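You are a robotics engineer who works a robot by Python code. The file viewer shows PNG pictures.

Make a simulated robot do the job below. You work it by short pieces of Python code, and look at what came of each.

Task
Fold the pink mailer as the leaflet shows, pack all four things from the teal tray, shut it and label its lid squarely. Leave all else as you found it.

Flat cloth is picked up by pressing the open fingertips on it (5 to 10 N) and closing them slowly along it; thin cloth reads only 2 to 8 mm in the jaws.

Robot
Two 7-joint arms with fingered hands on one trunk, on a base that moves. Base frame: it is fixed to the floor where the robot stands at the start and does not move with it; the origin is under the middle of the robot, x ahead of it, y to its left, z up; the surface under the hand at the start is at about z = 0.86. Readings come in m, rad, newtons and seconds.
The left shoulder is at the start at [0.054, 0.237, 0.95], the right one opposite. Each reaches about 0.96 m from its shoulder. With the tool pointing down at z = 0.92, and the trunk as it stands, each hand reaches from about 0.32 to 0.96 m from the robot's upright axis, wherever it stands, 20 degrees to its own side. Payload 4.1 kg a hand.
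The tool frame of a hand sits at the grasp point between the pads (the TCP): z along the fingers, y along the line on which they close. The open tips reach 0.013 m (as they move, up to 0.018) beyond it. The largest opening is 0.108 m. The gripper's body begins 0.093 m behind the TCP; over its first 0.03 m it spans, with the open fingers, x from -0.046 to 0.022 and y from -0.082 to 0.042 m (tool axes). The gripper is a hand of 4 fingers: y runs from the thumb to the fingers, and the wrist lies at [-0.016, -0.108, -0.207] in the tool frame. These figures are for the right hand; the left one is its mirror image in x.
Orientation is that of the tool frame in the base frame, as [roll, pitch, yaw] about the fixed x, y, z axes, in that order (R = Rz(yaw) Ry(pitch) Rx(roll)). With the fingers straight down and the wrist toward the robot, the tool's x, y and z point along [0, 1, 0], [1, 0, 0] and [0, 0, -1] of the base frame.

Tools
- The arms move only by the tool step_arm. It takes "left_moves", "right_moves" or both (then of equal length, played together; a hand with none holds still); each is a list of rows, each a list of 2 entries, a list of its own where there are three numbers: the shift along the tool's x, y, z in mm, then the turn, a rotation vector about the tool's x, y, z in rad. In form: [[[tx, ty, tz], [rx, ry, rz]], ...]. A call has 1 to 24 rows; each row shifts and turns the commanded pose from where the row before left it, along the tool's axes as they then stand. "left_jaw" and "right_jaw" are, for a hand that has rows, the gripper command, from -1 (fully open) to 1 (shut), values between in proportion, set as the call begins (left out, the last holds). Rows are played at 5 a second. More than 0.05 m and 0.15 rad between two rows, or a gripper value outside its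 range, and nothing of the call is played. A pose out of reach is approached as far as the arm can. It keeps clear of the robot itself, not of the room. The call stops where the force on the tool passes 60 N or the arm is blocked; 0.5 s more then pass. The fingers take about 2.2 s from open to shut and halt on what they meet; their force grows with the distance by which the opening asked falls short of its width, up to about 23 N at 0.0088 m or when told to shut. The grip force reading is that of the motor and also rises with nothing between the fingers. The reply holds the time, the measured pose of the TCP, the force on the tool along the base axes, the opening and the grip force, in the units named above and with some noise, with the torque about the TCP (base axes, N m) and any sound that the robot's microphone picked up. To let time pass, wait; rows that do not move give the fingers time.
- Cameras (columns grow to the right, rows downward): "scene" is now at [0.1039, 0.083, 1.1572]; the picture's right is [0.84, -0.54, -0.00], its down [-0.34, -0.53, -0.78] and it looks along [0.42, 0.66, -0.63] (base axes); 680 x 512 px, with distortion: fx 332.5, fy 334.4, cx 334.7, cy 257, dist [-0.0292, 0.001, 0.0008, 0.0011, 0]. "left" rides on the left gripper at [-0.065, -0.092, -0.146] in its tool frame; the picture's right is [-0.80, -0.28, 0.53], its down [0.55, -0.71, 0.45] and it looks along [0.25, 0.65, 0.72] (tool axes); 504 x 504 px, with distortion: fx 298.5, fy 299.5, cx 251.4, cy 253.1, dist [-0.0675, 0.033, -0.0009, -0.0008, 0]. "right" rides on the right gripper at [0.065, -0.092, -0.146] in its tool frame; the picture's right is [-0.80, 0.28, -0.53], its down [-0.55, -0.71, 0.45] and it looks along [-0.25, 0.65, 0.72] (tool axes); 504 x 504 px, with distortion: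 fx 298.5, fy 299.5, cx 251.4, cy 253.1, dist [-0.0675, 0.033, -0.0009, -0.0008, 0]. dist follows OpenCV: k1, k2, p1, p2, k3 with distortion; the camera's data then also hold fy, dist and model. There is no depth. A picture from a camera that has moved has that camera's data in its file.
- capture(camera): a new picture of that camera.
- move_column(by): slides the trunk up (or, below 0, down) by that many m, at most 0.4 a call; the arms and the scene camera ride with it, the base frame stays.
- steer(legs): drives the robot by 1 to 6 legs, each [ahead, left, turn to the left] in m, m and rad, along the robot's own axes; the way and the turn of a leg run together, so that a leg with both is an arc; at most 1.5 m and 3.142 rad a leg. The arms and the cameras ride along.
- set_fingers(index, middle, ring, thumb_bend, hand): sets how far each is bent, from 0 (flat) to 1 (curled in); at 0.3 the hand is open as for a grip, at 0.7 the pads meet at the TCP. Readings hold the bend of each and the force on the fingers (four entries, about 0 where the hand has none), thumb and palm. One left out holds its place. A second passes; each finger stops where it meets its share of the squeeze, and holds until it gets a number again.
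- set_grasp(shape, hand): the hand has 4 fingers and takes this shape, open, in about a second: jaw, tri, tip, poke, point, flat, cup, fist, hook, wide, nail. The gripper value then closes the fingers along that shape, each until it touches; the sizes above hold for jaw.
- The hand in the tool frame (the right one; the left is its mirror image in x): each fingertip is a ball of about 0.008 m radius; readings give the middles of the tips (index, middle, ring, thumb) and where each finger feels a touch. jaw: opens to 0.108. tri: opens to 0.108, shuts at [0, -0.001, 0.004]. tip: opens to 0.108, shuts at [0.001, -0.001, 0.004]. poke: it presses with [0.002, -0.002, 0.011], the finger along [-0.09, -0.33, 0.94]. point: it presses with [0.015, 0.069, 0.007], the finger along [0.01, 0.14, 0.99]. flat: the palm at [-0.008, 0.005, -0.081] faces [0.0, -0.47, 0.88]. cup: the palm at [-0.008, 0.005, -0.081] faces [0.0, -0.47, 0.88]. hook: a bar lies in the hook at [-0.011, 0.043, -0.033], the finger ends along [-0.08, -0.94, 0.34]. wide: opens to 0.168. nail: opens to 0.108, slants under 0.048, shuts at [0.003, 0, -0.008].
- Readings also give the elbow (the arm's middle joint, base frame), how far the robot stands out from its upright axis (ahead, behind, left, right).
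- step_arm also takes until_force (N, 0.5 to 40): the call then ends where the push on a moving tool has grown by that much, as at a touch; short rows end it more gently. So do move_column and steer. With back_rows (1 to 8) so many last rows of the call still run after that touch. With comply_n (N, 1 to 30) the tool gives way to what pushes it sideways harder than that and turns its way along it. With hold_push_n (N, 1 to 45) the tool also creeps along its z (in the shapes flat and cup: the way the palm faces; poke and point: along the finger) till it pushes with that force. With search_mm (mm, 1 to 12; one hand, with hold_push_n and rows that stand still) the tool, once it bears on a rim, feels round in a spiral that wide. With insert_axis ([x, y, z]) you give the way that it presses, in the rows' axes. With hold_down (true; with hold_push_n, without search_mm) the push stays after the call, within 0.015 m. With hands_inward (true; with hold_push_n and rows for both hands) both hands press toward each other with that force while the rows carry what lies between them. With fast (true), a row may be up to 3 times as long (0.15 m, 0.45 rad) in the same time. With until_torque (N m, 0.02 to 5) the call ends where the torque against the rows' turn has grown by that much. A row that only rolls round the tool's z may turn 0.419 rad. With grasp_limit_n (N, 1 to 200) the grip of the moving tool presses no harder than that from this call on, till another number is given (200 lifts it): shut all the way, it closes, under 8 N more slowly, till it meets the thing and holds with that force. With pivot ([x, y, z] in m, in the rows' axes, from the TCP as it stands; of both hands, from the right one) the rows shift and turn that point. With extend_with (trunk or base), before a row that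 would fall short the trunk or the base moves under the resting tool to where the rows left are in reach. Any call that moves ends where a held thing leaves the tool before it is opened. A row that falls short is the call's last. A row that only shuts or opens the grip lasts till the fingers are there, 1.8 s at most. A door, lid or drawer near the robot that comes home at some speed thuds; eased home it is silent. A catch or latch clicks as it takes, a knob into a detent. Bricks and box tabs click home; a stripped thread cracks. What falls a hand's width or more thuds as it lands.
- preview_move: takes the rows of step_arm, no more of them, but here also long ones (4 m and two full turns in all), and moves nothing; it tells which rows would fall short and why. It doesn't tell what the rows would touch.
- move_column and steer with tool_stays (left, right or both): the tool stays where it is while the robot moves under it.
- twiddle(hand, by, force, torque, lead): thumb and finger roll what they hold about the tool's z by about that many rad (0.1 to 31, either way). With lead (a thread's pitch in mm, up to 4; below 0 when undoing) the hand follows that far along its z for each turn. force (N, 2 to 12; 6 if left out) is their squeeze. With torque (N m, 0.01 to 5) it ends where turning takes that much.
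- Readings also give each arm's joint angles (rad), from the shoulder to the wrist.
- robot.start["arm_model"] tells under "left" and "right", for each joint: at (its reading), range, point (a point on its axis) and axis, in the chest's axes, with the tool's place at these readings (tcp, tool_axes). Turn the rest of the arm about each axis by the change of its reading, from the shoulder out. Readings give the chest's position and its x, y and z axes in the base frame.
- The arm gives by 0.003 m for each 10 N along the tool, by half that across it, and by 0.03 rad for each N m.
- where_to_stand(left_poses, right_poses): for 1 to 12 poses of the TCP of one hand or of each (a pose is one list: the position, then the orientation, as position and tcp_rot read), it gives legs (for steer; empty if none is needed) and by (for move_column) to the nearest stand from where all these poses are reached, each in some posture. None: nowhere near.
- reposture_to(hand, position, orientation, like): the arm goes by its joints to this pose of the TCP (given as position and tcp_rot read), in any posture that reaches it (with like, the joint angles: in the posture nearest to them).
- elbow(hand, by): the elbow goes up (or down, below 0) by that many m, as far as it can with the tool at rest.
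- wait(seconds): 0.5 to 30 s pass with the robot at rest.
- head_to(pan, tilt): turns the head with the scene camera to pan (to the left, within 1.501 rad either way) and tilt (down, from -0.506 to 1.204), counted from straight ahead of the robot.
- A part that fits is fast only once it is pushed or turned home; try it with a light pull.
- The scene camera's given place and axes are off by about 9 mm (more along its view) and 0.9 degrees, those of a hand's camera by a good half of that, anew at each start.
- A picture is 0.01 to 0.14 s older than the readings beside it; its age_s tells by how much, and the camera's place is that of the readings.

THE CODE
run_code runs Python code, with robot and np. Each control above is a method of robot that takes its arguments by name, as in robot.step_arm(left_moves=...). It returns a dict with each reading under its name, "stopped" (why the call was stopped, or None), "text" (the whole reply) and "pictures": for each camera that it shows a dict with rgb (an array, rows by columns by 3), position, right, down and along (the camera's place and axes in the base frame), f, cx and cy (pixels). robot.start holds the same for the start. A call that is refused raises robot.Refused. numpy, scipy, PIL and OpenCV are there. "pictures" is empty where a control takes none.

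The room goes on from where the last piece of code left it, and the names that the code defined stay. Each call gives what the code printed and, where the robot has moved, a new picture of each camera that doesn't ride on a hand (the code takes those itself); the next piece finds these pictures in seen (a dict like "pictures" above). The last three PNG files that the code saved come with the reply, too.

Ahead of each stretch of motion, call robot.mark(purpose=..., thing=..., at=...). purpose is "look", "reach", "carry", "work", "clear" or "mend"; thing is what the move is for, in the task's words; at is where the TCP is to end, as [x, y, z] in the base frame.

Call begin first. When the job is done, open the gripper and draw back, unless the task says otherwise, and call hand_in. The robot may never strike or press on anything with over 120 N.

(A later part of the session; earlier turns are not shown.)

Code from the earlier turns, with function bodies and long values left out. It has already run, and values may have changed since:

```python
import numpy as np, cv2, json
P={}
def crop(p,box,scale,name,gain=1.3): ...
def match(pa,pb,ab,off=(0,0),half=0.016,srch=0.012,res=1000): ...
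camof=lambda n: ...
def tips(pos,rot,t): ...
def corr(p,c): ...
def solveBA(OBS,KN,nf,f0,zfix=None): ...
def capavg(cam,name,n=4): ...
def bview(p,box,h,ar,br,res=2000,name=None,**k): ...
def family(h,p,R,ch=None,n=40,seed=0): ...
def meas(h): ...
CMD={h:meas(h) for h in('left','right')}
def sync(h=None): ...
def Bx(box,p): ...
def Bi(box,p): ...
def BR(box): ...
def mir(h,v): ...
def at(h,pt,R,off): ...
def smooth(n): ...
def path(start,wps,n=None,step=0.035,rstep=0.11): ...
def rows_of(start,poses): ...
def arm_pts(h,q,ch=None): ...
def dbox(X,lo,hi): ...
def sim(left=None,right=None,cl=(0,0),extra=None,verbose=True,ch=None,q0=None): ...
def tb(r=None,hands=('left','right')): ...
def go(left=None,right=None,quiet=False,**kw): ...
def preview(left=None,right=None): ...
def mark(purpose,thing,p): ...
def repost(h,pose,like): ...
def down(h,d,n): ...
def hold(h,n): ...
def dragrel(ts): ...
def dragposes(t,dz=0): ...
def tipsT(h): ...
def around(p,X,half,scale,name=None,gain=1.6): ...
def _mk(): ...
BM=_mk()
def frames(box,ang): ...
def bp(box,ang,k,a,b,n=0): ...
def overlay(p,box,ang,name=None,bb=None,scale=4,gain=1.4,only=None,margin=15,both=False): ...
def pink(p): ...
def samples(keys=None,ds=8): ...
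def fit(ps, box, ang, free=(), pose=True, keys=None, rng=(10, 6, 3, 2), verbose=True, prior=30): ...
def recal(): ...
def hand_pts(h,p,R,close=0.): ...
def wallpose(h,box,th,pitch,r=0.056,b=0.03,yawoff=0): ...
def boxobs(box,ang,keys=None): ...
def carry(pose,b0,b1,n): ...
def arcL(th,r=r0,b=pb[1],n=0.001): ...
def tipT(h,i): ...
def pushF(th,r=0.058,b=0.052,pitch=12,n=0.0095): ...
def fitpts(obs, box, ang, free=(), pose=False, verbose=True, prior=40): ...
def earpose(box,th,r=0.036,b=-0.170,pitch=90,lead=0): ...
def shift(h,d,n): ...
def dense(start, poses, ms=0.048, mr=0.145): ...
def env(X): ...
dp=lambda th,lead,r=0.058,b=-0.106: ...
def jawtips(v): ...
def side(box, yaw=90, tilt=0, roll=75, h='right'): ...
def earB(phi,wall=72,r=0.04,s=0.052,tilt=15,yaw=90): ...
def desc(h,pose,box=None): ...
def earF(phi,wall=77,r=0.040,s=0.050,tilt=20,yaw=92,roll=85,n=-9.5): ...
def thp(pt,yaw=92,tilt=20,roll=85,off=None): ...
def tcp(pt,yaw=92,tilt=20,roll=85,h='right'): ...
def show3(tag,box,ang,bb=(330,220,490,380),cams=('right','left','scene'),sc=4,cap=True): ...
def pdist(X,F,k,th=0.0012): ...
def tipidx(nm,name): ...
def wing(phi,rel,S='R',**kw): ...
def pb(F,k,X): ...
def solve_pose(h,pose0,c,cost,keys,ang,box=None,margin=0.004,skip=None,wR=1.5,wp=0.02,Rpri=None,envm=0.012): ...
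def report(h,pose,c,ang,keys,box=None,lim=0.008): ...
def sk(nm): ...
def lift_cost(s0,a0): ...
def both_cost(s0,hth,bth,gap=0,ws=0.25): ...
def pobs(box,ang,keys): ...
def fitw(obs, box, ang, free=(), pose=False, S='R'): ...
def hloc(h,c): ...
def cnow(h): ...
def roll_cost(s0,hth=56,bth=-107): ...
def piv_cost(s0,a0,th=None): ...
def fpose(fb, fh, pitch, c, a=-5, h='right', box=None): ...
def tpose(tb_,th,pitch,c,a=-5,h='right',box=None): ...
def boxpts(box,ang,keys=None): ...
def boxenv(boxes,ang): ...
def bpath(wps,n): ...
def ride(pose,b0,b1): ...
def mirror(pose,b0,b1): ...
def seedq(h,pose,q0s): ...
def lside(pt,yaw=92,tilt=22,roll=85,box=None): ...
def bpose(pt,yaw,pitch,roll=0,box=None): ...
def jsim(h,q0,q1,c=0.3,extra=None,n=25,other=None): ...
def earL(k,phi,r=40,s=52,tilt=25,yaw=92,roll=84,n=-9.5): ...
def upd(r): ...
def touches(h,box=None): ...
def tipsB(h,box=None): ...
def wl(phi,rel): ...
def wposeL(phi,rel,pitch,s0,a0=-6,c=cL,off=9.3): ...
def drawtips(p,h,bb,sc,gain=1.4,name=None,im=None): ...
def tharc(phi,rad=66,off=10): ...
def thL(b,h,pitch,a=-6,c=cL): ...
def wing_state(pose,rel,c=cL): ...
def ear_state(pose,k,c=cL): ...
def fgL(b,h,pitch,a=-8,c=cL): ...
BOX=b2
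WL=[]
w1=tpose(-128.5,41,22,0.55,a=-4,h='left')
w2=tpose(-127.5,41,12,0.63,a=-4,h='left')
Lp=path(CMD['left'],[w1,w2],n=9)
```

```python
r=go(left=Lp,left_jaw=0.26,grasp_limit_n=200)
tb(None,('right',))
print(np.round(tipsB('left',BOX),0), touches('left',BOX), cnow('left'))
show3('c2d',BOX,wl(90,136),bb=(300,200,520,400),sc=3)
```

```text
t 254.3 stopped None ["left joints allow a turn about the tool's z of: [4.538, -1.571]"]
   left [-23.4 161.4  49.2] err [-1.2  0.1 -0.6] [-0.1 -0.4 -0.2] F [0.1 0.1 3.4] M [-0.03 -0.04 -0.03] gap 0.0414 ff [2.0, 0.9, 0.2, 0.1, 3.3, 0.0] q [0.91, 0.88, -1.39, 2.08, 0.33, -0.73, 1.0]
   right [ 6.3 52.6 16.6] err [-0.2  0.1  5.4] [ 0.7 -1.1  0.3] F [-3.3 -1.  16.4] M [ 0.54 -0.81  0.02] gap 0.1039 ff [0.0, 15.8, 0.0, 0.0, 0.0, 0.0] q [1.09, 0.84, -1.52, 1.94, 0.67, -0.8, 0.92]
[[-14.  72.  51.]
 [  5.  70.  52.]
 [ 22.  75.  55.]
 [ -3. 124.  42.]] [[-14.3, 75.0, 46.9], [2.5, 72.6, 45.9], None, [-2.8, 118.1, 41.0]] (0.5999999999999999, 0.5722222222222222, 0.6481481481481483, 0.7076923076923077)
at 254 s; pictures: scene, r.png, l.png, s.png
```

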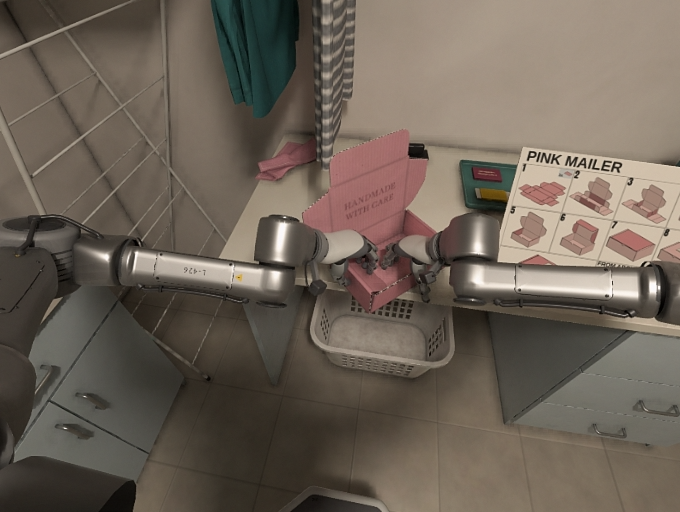

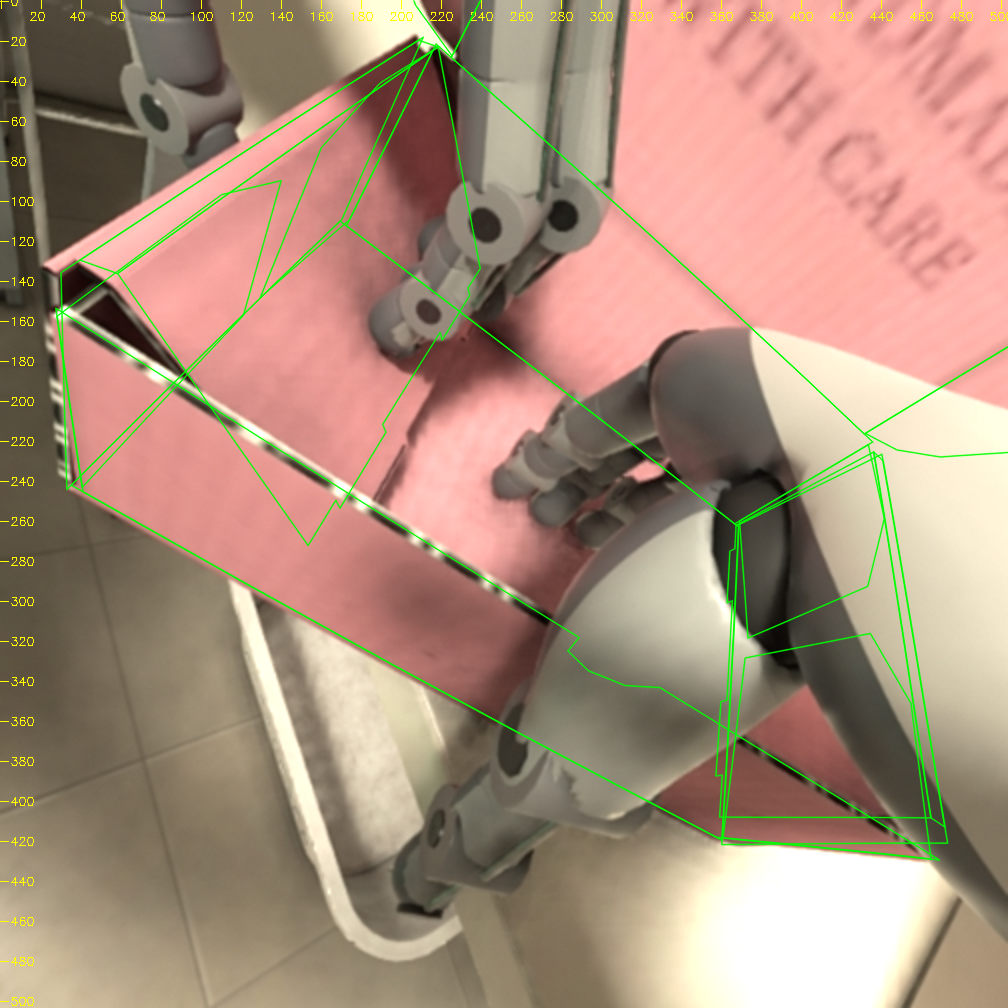

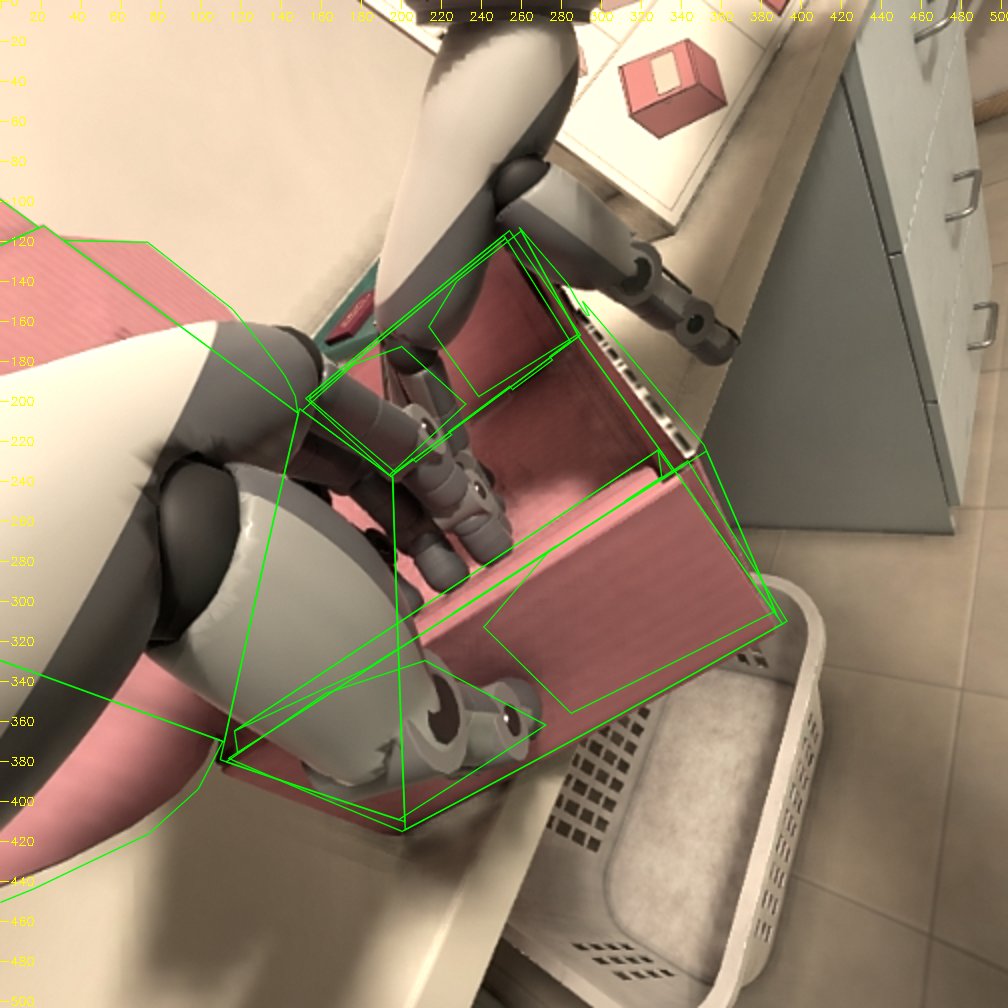

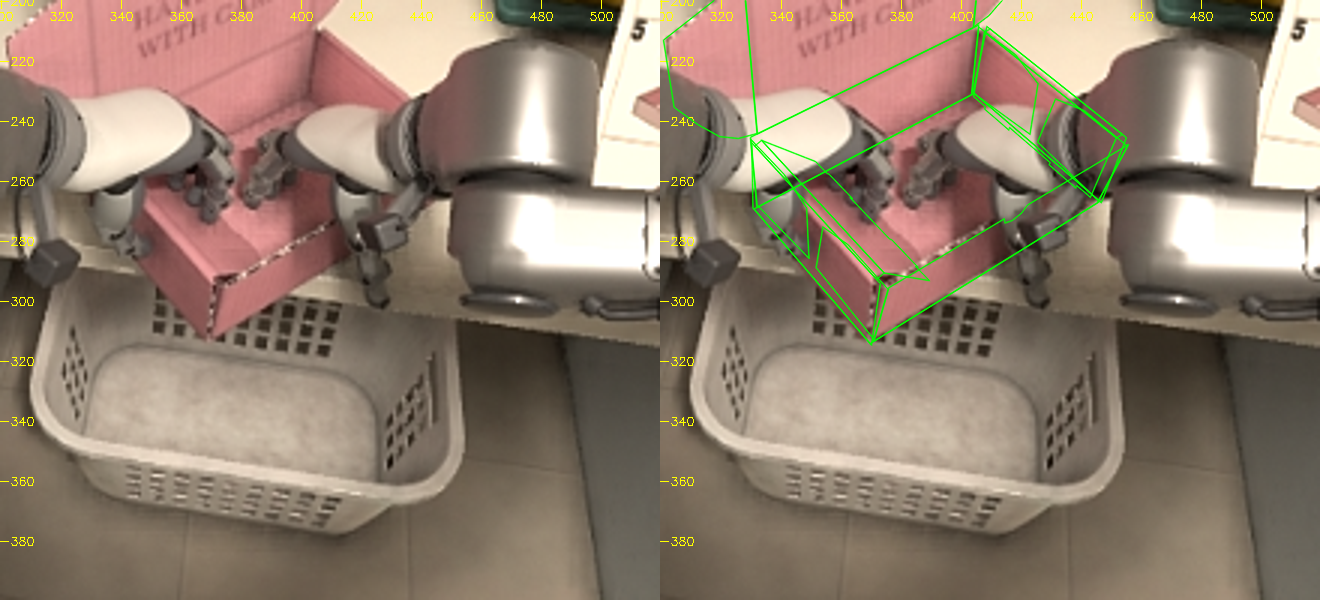

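```python
w3=tpose(-126,40,2,0.85,a=-4,h='left')
Lp=path(CMD['left'],[w3],n=14)
r=go(left=Lp,left_jaw=1,grasp_limit_n=200)
tb(None,('right',))
print(np.round(tipsB('left',BOX),0), touches('left',BOX), np.round(cnow('left'),2))
```

```text
t 257.6 stopped None ["left joints allow a turn about the tool's z of: [0.524, -2.094]"]
   left [-29.2 167.8  43.1] err [-0.9  0.2 -0.5] [ 0.  -0.4 -0. ] F [-1.2  3.2  4.9] M [-0.02 -0.01 -0.07] gap 0.0204 ff [8.6, 3.3, 1.2, 0.0, 16.0, 0.1] q [1.05, 0.87, -1.47, 2.08, 0.57, -0.84, 0.95]
   right [ 6.5 52.8 16.8] err [-0.   0.2  5.6] [ 0.7 -1.1  0.3] F [-2.5 -2.1 15.7] M [ 0.5  -0.81 -0.01] gap 0.1039 ff [0.1, 15.7, 0.1, 0.1, 0.1, 0.0] q [1.09, 0.84, -1.52, 1.94, 0.67, -0.8, 0.92]
[[-13.  92.  40.]
 [  6.  92.  41.]
 [ 22.  93.  45.]
 [ -4. 124.  41.]] [[-13.2, 97.7, 38.4], [5.2, 97.5, 38.3], [22.1, 99.2, 43.2], [-5.0, 117.5, 40.8]] [0.82 0.81 0.84 0.91]
at 258 s; pictures: scene
```

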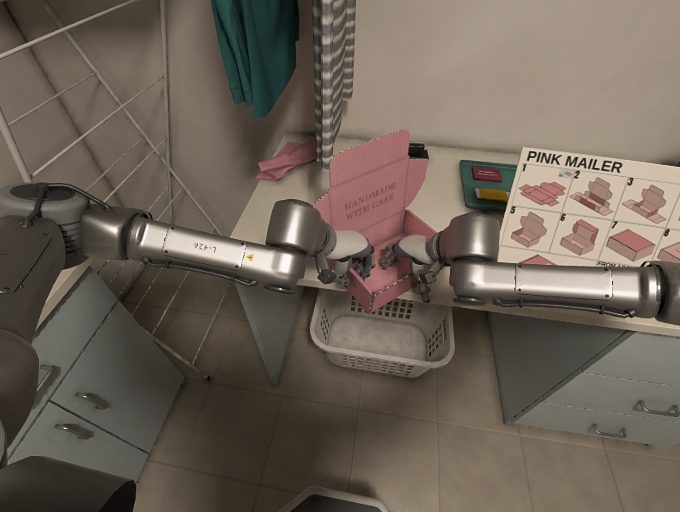

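```python
show3('c2e',BOX,wl(90,166),bb=(300,200,520,400),sc=3)
print(P['r_c2e']['ST']['left_finger_gap'])
```

```text
0.0204
at 258 s; pictures: r.png, l.png, s.png
```

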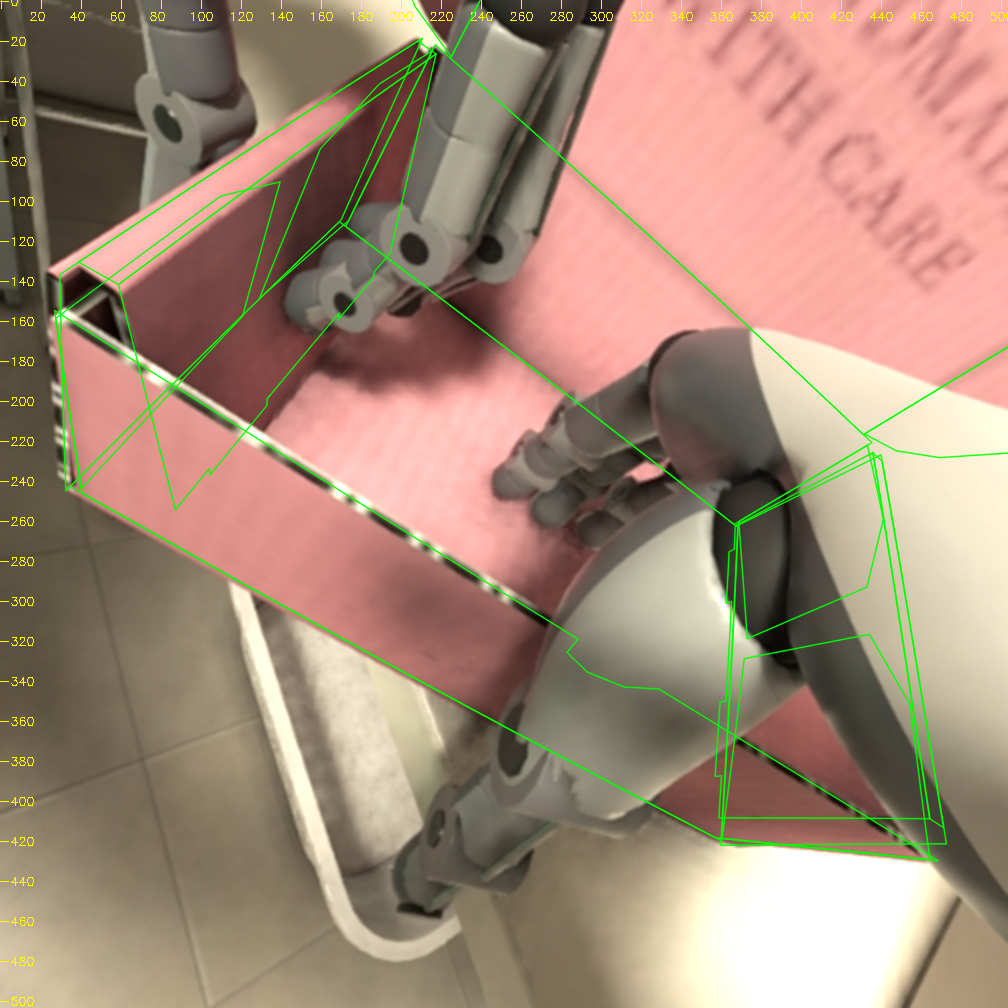

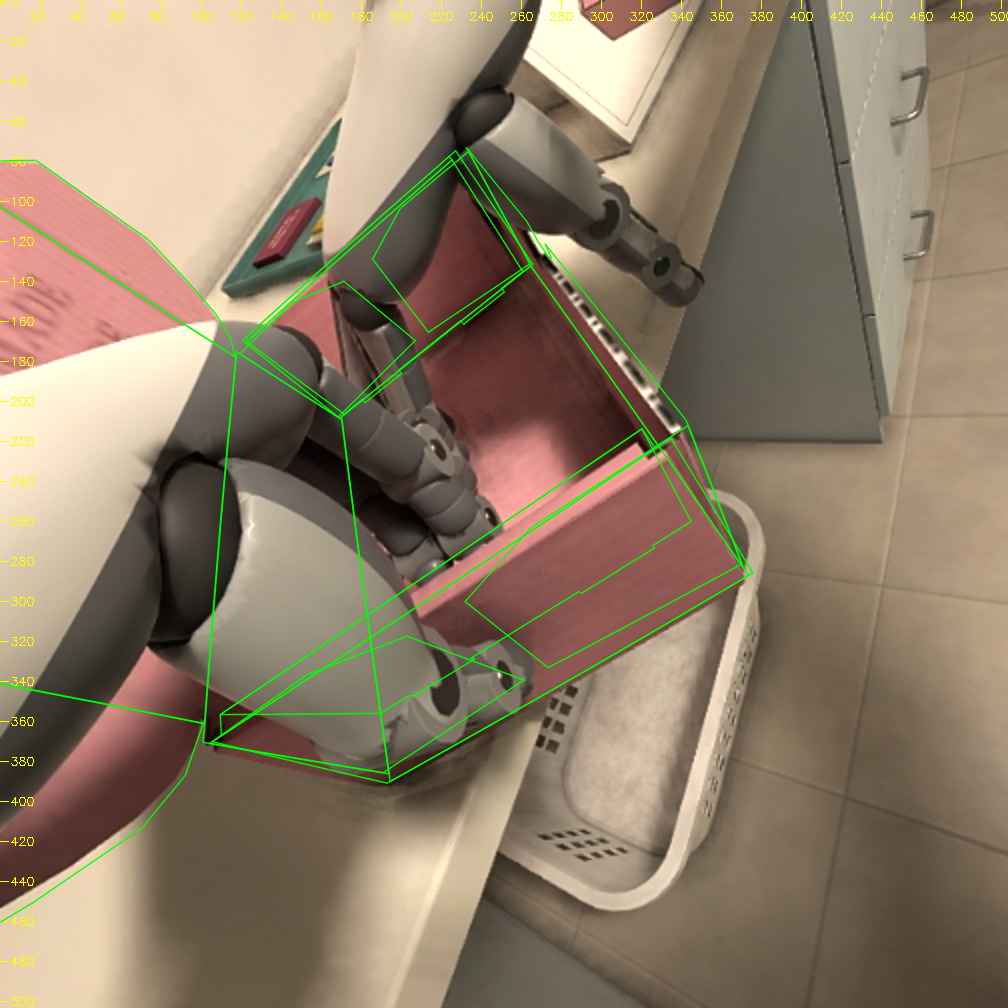

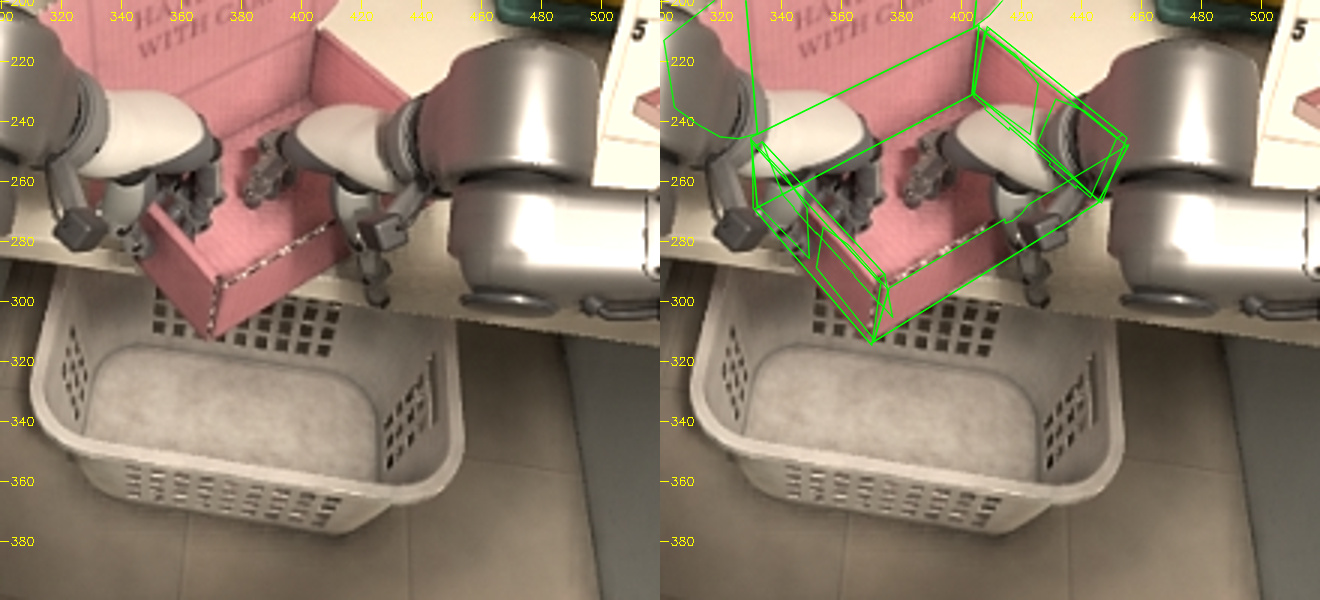

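```python
w4=tpose(-126.5,39.5,0,0.92,a=-4,h='left')
Lp=path(CMD['left'],[w4],n=6); Lp+= [Lp[-1]]*3
r=go(left=Lp,left_jaw=1,grasp_limit_n=200)
print([l for l in r['text'].split('\n') if 'sound' in l or 'click' in l])
tb(None,('right',))
print(np.round(tipsB('left',BOX),0), touches('left',BOX), np.round(cnow('left'),2))
```

```text
t 259.9 stopped None ["left joints allow a turn about the tool's z of: [0.524, -2.094]"]
   left [-30.6 167.3  44.7] err [ 0.5 -3.2  2.2] [-0.4 -0.5 -0. ] F [ 6.  -2.3  5.4] M [-0.08 -0.13  0.04] gap 0.0196 ff [13.2, 6.2, 2.4, 0.1, 15.2, 0.1] q [1.07, 0.87, -1.48, 2.08, 0.61, -0.85, 0.93]
[]
   right [ 6.4 52.6 16.2] err [-0.1  0.   5. ] [ 0.7 -1.   0.4] F [-3.3 -0.6 15.2] M [ 0.53 -0.77  0.07] gap 0.1036 ff [0.0, 15.4, 0.0, 0.0, 0.0, 0.0] q [1.09, 0.84, -1.52, 1.94, 0.67, -0.8, 0.92]
[[-16.  94.  40.]
 [  4.  92.  42.]
 [ 21.  94.  46.]
 [ -7. 122.  43.]] [[-15.7, 97.5, 40.6], [4.4, 98.8, 39.8], [21.3, 98.2, 43.7], [-6.2, 116.4, 42.8]] [0.83 0.81 0.84 0.95]
at 260 s; pictures: scene
```

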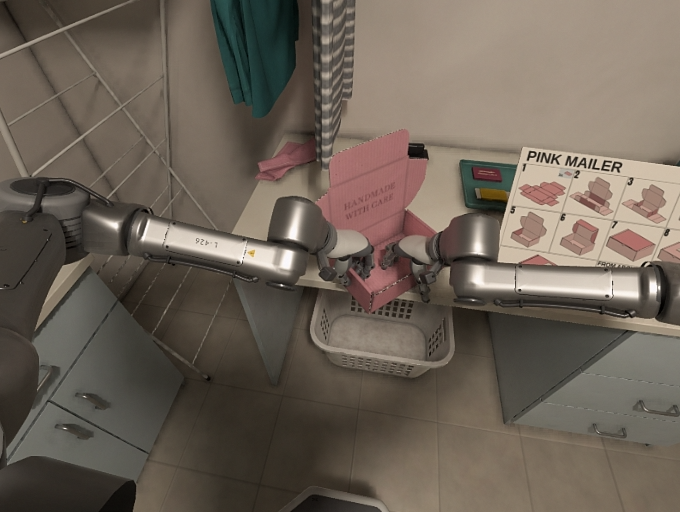

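```python
show3('c2f',BOX,wl(90,166),bb=(330,240,430,330),sc=6)
crop(P['r_c2f'],(0,0,260,260),4,'r',gain=1.8)
print(BM['inL'],BM['topL'],BM['efL'])
```

```text
('topL', (0, 198), (1, 0), [(-72, 198), (-69, 269), (-54, 269), (-54, 272), (-24, 272), (-24, 269), (24, 269), (24, 272), (54, 272), (54, 269), (69, 269), (72, 198)]) ('outL', (0, 191.5), (1, 0), [(-72, 191.5), (-72, 198), (72, 198), (72, 191.5)]) ('front', (0, 113.5), (1, 0), [(-77.5, 113.5), (-77.5, 184), (-131, 184), (-143.5, 157), (-146.5, 113.5)])
at 260 s; pictures: l.png, s.png, r.png
```

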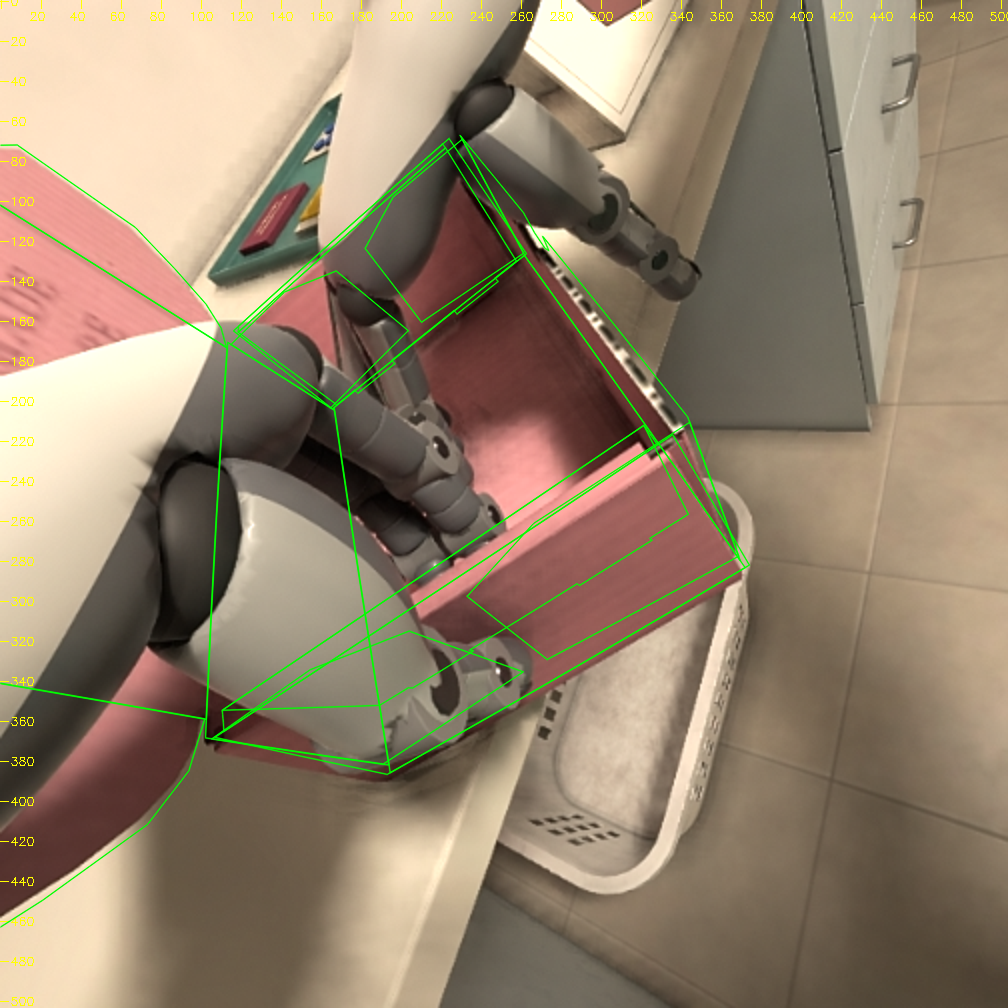

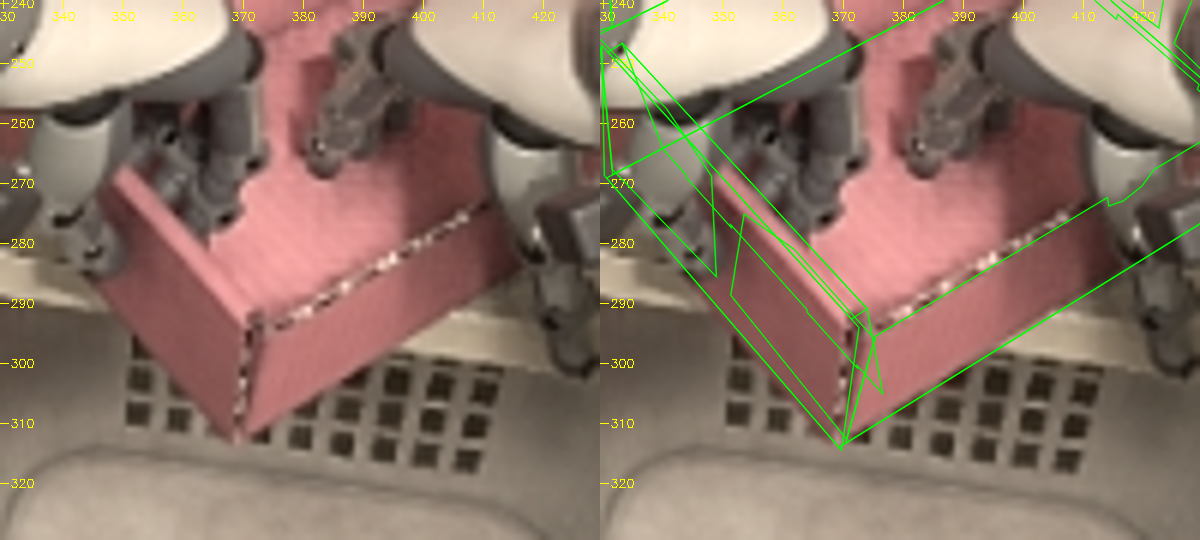

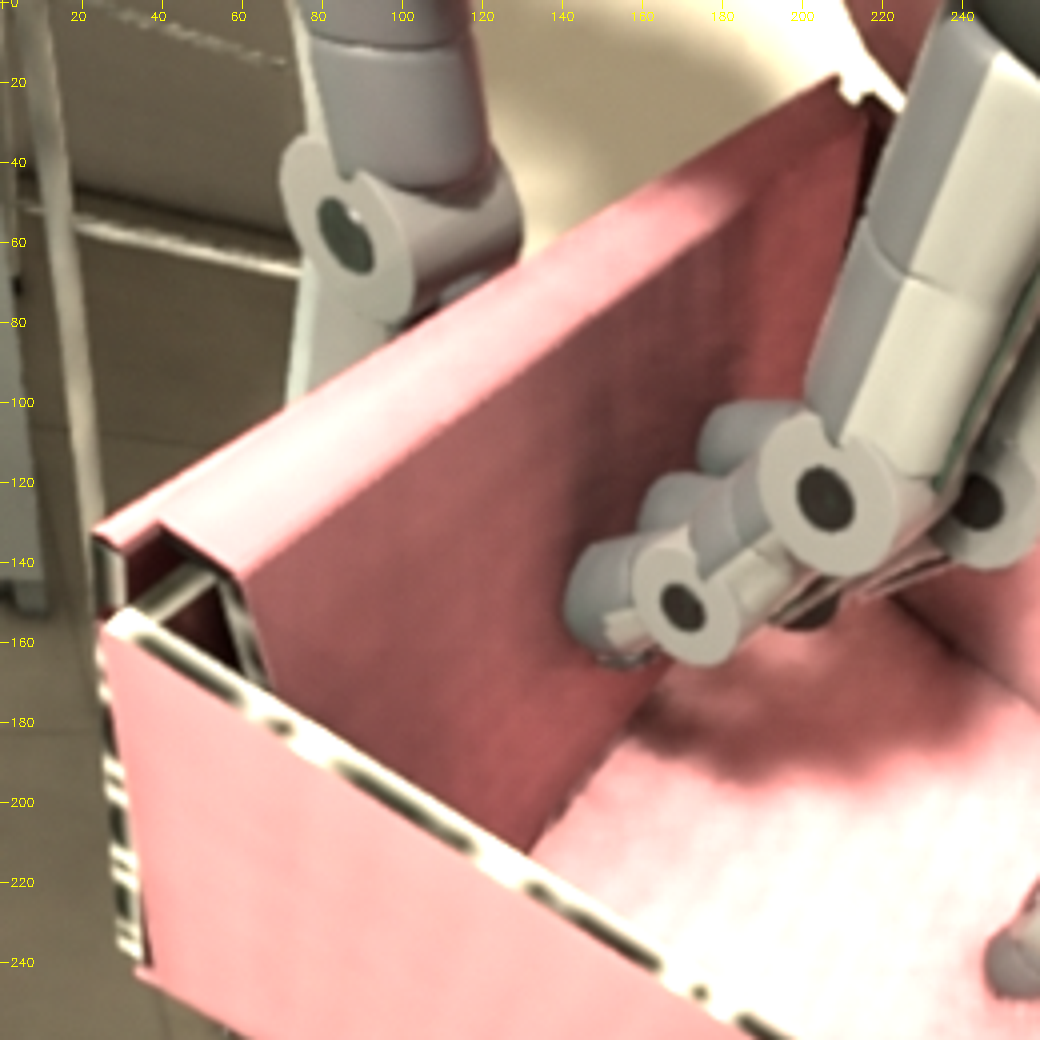

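```python
w5=tpose(-126.5,41.5,10,0.92,a=-4,h='left')
Lp=path(CMD['left'],[w5],n=6); Lp+= [Lp[-1]]*3
r=go(left=Lp,left_jaw=1,grasp_limit_n=200)
print([l for l in r['text'].split('\n') if 'sound' in l or 'click' in l])
tb(None,('right',))
print(np.round(tipsB('left',BOX),0), touches('left',BOX), np.round(cnow('left'),2))
```

```text
t 262.2 stopped None ["left joints allow a turn about the tool's z of: [4.712, -2.094]"]
   left [-32.3 171.2  44.5] err [-0.7  0.2 -2.2] [ 0.2 -0.2 -0.2] F [2.4 1.1 0.6] M [ 0.06 -0.01 -0.09] gap 0.0169 ff [7.7, 4.1, 2.3, 0.1, 13.4, 0.0] q [0.92, 0.9, -1.4, 2.1, 0.37, -0.76, 0.98]
[]
   right [ 6.4 52.9 16.2] err [-0.1  0.4  5. ] [ 0.7 -0.9  0.3] F [-3.4 -0.9 16.1] M [ 0.52 -0.77  0.04] gap 0.1033 ff [0.1, 15.5, 0.0, 0.1, 0.0, 0.0] q [1.09, 0.84, -1.52, 1.94, 0.67, -0.8, 0.92]
[[-13. 101.  43.]
 [  5. 100.  46.]
 [ 22. 101.  48.]
 [ -6. 124.  42.]] [[-13.0, 105.7, 43.2], [4.6, 106.2, 43.6], [22.5, 105.5, 47.5], [-4.9, 117.3, 42.1]] [0.89 0.87 0.88 0.99]
at 262 s; pictures: scene
```

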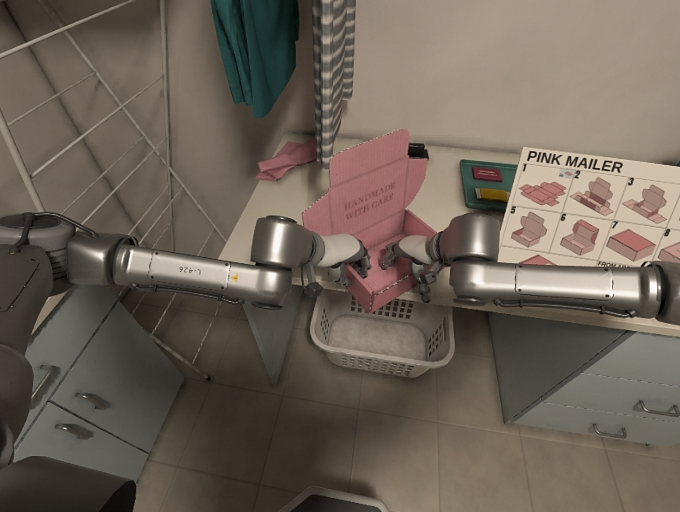

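```python
show3('c2g',BOX,wl(90,180),bb=(330,240,430,330),sc=6,cams=('right','scene'))
crop(P['r_c2g'],(0,0,260,260),4,'r2',gain=1.8)
```

```text
at 263 s; pictures: r.png, s.png, r2.png
```

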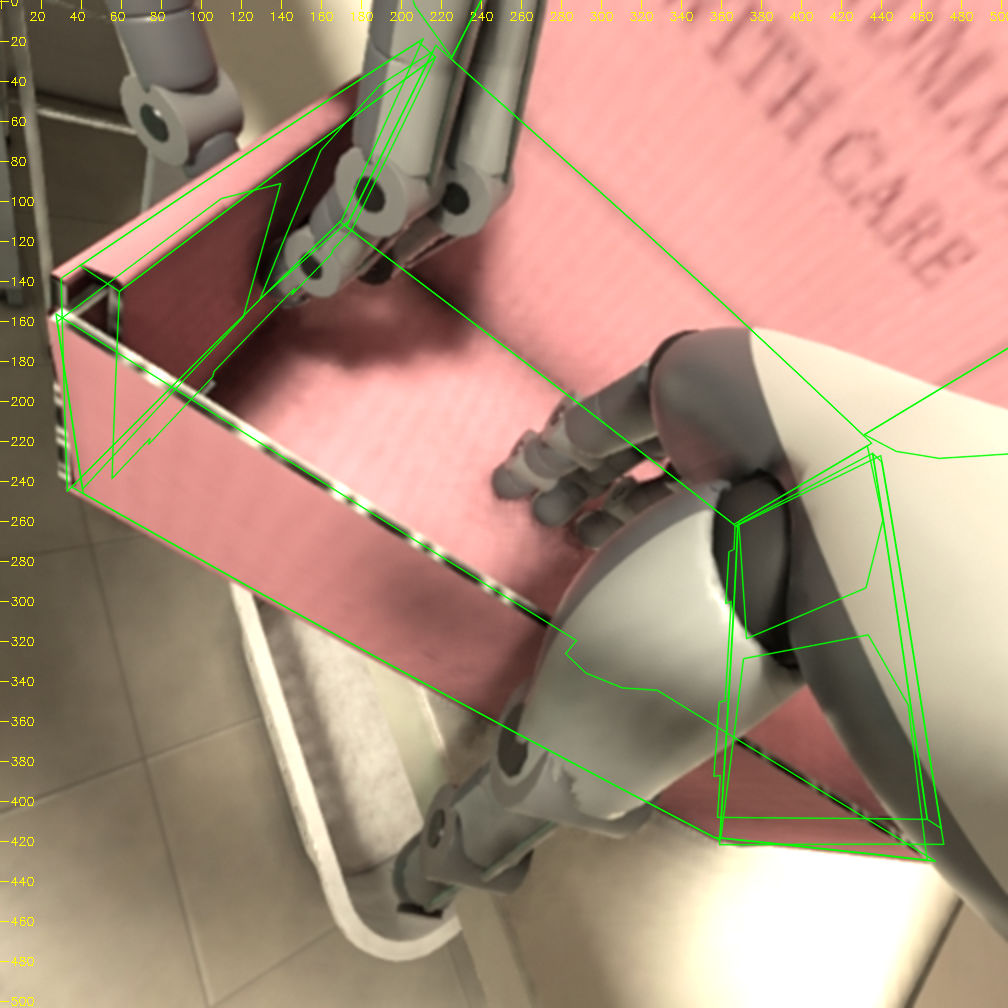

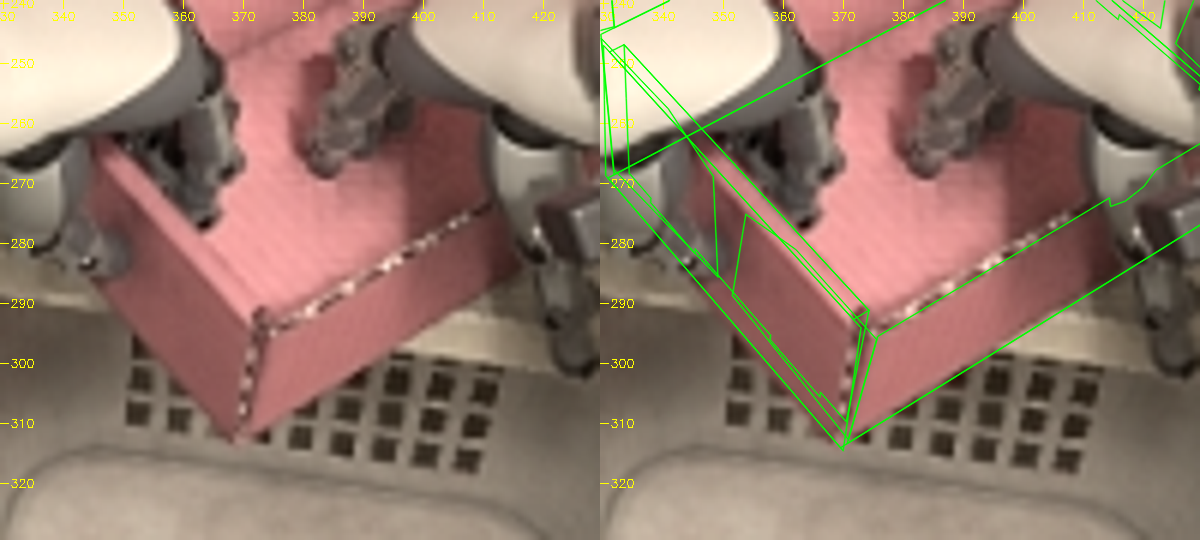

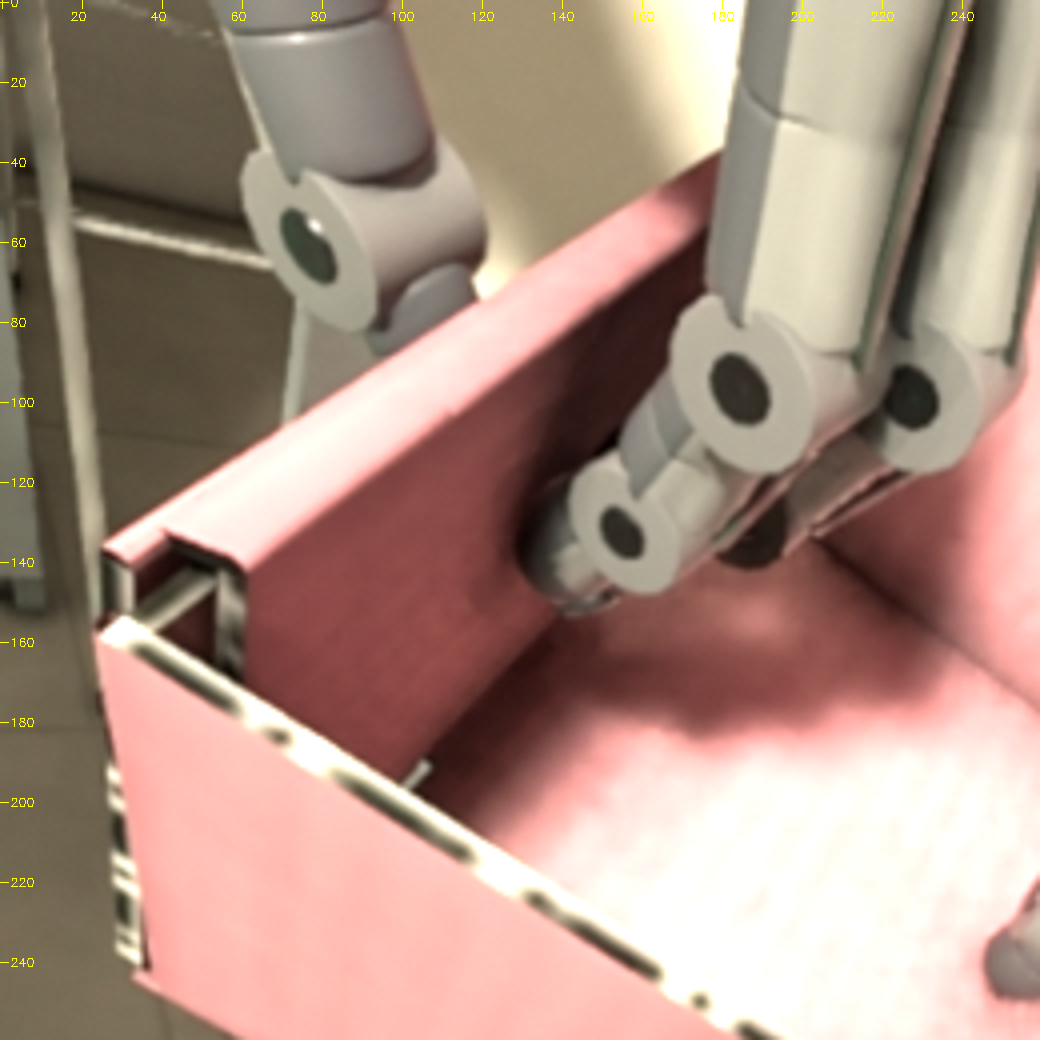

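```python
w6=tpose(-127.0,39,-3,0.95,a=-4,h='left')
Lp=path(CMD['left'],[w6],n=6); Lp+= [Lp[-1]]*2
r=go(left=Lp,left_jaw=1,grasp_limit_n=200)
print([l for l in r['text'].split('\n') if 'sound' in l or 'click' in l], [k for k in r if 'sound' in k or 'hear' in k])
tb(None,('right',))
print(np.round(tipsB('left',BOX),0), touches('left',BOX), np.round(cnow('left'),2))
capavg('right','r_c2h'); crop(P['r_c2h'],(0,0,260,260),4,'r2',gain=1.8)
print(BM['dustL'],BM['tuck'],BM['lid'],BM['front'])
```

```text
t 264.8 stopped None ["left joints allow a turn about the tool's z of: [0.524, -2.094]"]
   left [-32.3 171.1  44.1] err [ 0.2 -0.8  2.7] [-0.1 -0.3 -0.1] F [ 4.6 -0.4  3.6] M [-0.03 -0.03 -0.03] gap 0.0128 ff [10.9, 5.7, 2.2, 0.0, 15.6, 0.0] q [1.12, 0.86, -1.5, 2.07, 0.69, -0.88, 0.92]
[] []
   right [ 6.6 52.5 16.3] err [ 0.1 -0.   5.1] [ 0.8 -1.   0.4] F [-3.7 -0.9 15.9] M [ 0.55 -0.8   0.03] gap 0.1037 ff [0.1, 15.7, 0.0, 0.0, 0.0, 0.1] q [1.09, 0.84, -1.52, 1.94, 0.66, -0.8, 0.92]
[[-13. 103.  40.]
 [  6. 103.  41.]
 [ 23. 102.  44.]
 [ -5. 122.  44.]] [[-13.8, 108.1, 40.8], [5.3, 107.6, 43.2], [22.6, 107.9, 44.9], [-5.4, 117.9, 42.5]] [0.92 0.93 0.92 1.03]
('lid', (0, 107.5), (1, 0), [(149, 107.5), (153, 124), (163, 139), (183, 155), (207, 171), (263, 171), (284, 107.5)]) ('lid', (293, 0), (0, -1), [(293, -103), (340, -103), (353, -98), (360, -85), (360, 85), (353, 98), (340, 103), (293, 103)]) ('back', (148.5, 0), (0, -1), [(148.5, -107.5), (293, -107.5), (293, 107.5), (148.5, 107.5)]) ('base', (-74.5, 0), (0, 1), [(-74.5, -113.5), (-148.5, -113.5), (-148.5, -11), (-141, -8), (-138, 0), (-141, 8), (-148.5, 11), (-148.5, 113.5), (-74.5, 113.5)])
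at 265 s; pictures: scene, r2.png
```

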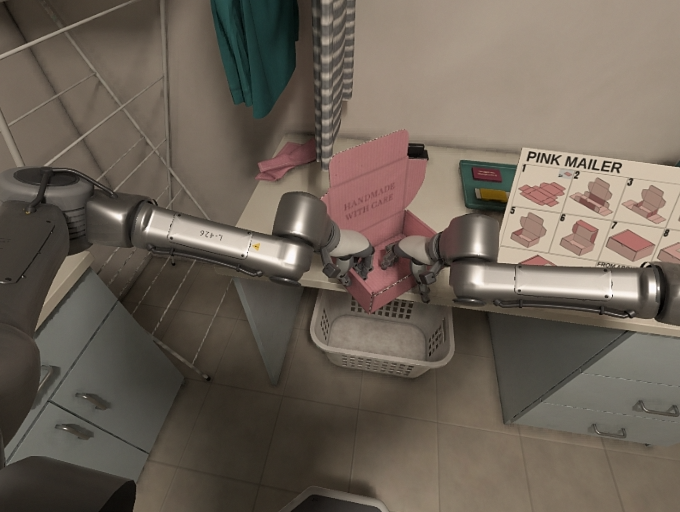

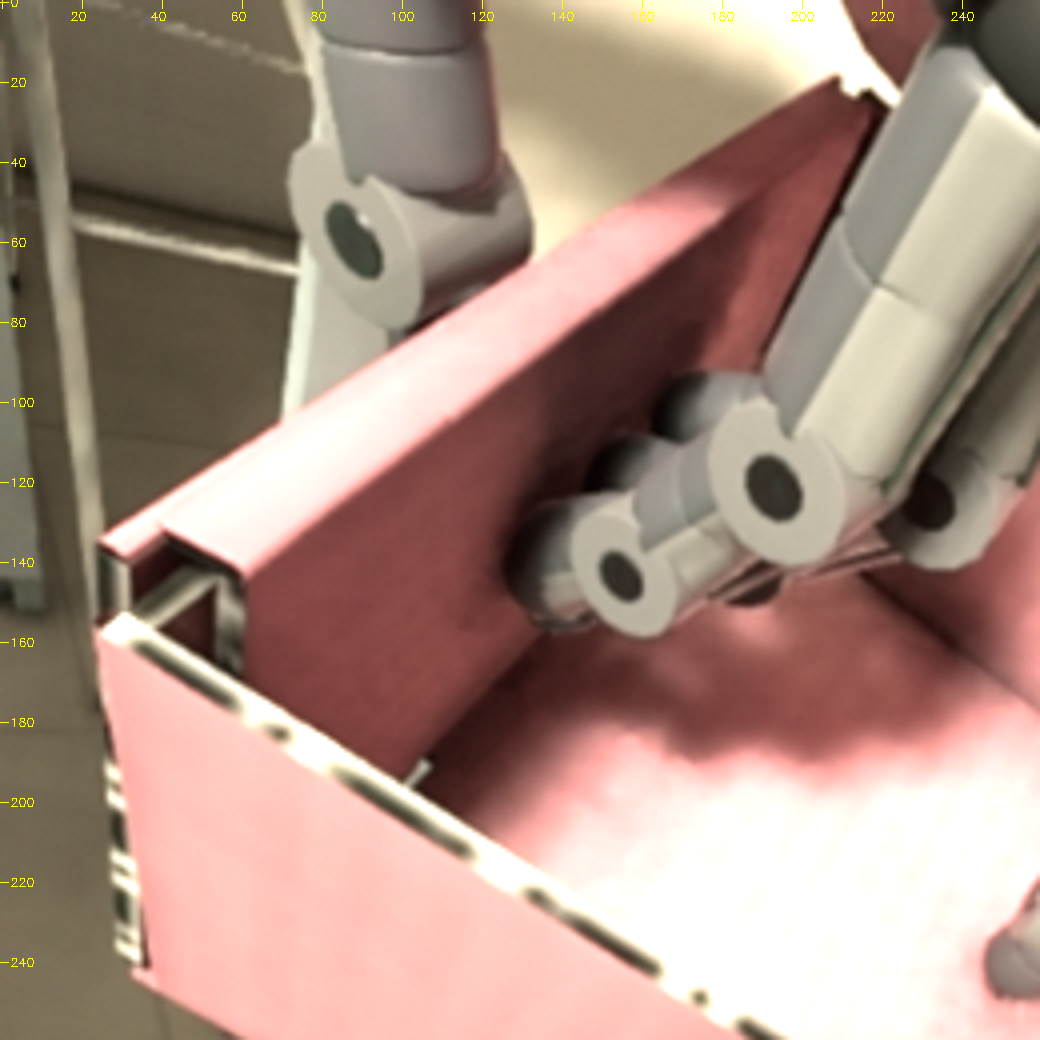

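```python
w7=(CMD['left'][0]+np.array([0,0,0.004]),CMD['left'][1])
r=go(left=path(CMD['left'],[w7],n=3),left_jaw=0.5)
print(r['text'][-1500:])
print(np.round(tipsB('left',BOX),0), touches('left',BOX), np.round(cnow('left'),2))
capavg('right','r_c2i'); crop(P['r_c2i'],(0,0,260,260),4,'r2',gain=1.8)
```

```text
t 265.9 stopped None ["left joints allow a turn about the tool's z of: [0.524, -2.094]", 'heard: click, click']
   left [-34.3 171.4  44.3] err [-1.9 -0.5 -1.1] [-0.1 -0.1 -0.2] F [-0.1 -0.4 -0.3] M [0.04 0.03 0.03] gap 0.0291 ff [0.1, 0.0, 0.0, 0.0, 0.0, 0.0] q [1.12, 0.86, -1.5, 2.08, 0.69, -0.88, 0.92]
time: 265.9
left_position: [0.1543, 0.2472, 0.9053]
left_tcp_rot: [-3.091, 0.0, 1.15]
left_force: [0.0, -0.4, -0.3]
left_ft_torque: [0.03, 0.04, 0.03]
left_finger_gap: 0.0291
left_grasp_force: 0.2
left_shape: jaw
left_bend: [0.6, 0.6, 0.61, 0.61]
left_finger forces: [0.1, 0.0, 0.0, 0.0, 0.0, 0.0]
left_fingertips: [[-0.0084, 0.022, 0.004], [0.01, 0.0236, 0.0036], [0.0264, 0.0209, 0.0007], [0.0011, -0.0191, 0.0021]]
left_joint angles: [1.119, 0.859, -1.501, 2.075, 0.691, -0.881, 0.916]
left_elbow: [-0.1557, 0.55, 1.1902]
right_position: [0.2364, 0.1526, 0.8779]
right_tcp_rot: [-3.112, 0.002, 2.701]
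right_force: [-1.4, -1.3, 15.7]
right_ft_torque: [0.81, -0.6, 0.05]
right_finger_gap: 0.1039
right_grasp_force: 0.1
right_shape: jaw
right_bend: [0.31, 0.3, 0.3, 0.31]
right_finger forces: [0.0, 16.2, 0.0, 0.0, 0.0, 0.1]
right_fingertips: [[0.0098, 0.0613, 0.0042], [-0.0101, 0.0617, 0.005], [-0.0277, 0.0621, 0.0003], [-0.0068, -0.0611, 0.002]]
right_touch: [-, [-0.0101, 0.0632, 0.0133], -, -]
right_joint angles: [1.093, 0.84, -1.515, 1.936, 0.665, -0.794, 0.916]
right_elbow: [0.1836, -0.2773, 1.1744]
left joints allow a turn about the tool's z of: [0.524, -2.094]
trunk travel left (down, up): [-0.771, 0.169]
robot x, y, heading: [-0.3533, -0.0148, 0.384]
stands out: [0.688, 0.289, 0.521, 0.518]
chest position: [-0.3497, -0.012, 1.2651]
chest axes: [[0.9264, 0.3764, -0.0021], [-0.3764, 0.9265, 0.0], [0.002, 0.0008, 1.0]]
head pan, tilt: [0.15, 0.85]
heard: click, click
[[-14.  94.  39.]
 [  4.  93.  40.]
 [ 21.  95.  42.]
 [ -4. 135.  43.]] [] [0.74 0.71 0.76 0.81]
at 266 s; pictures: scene, r2.png
```

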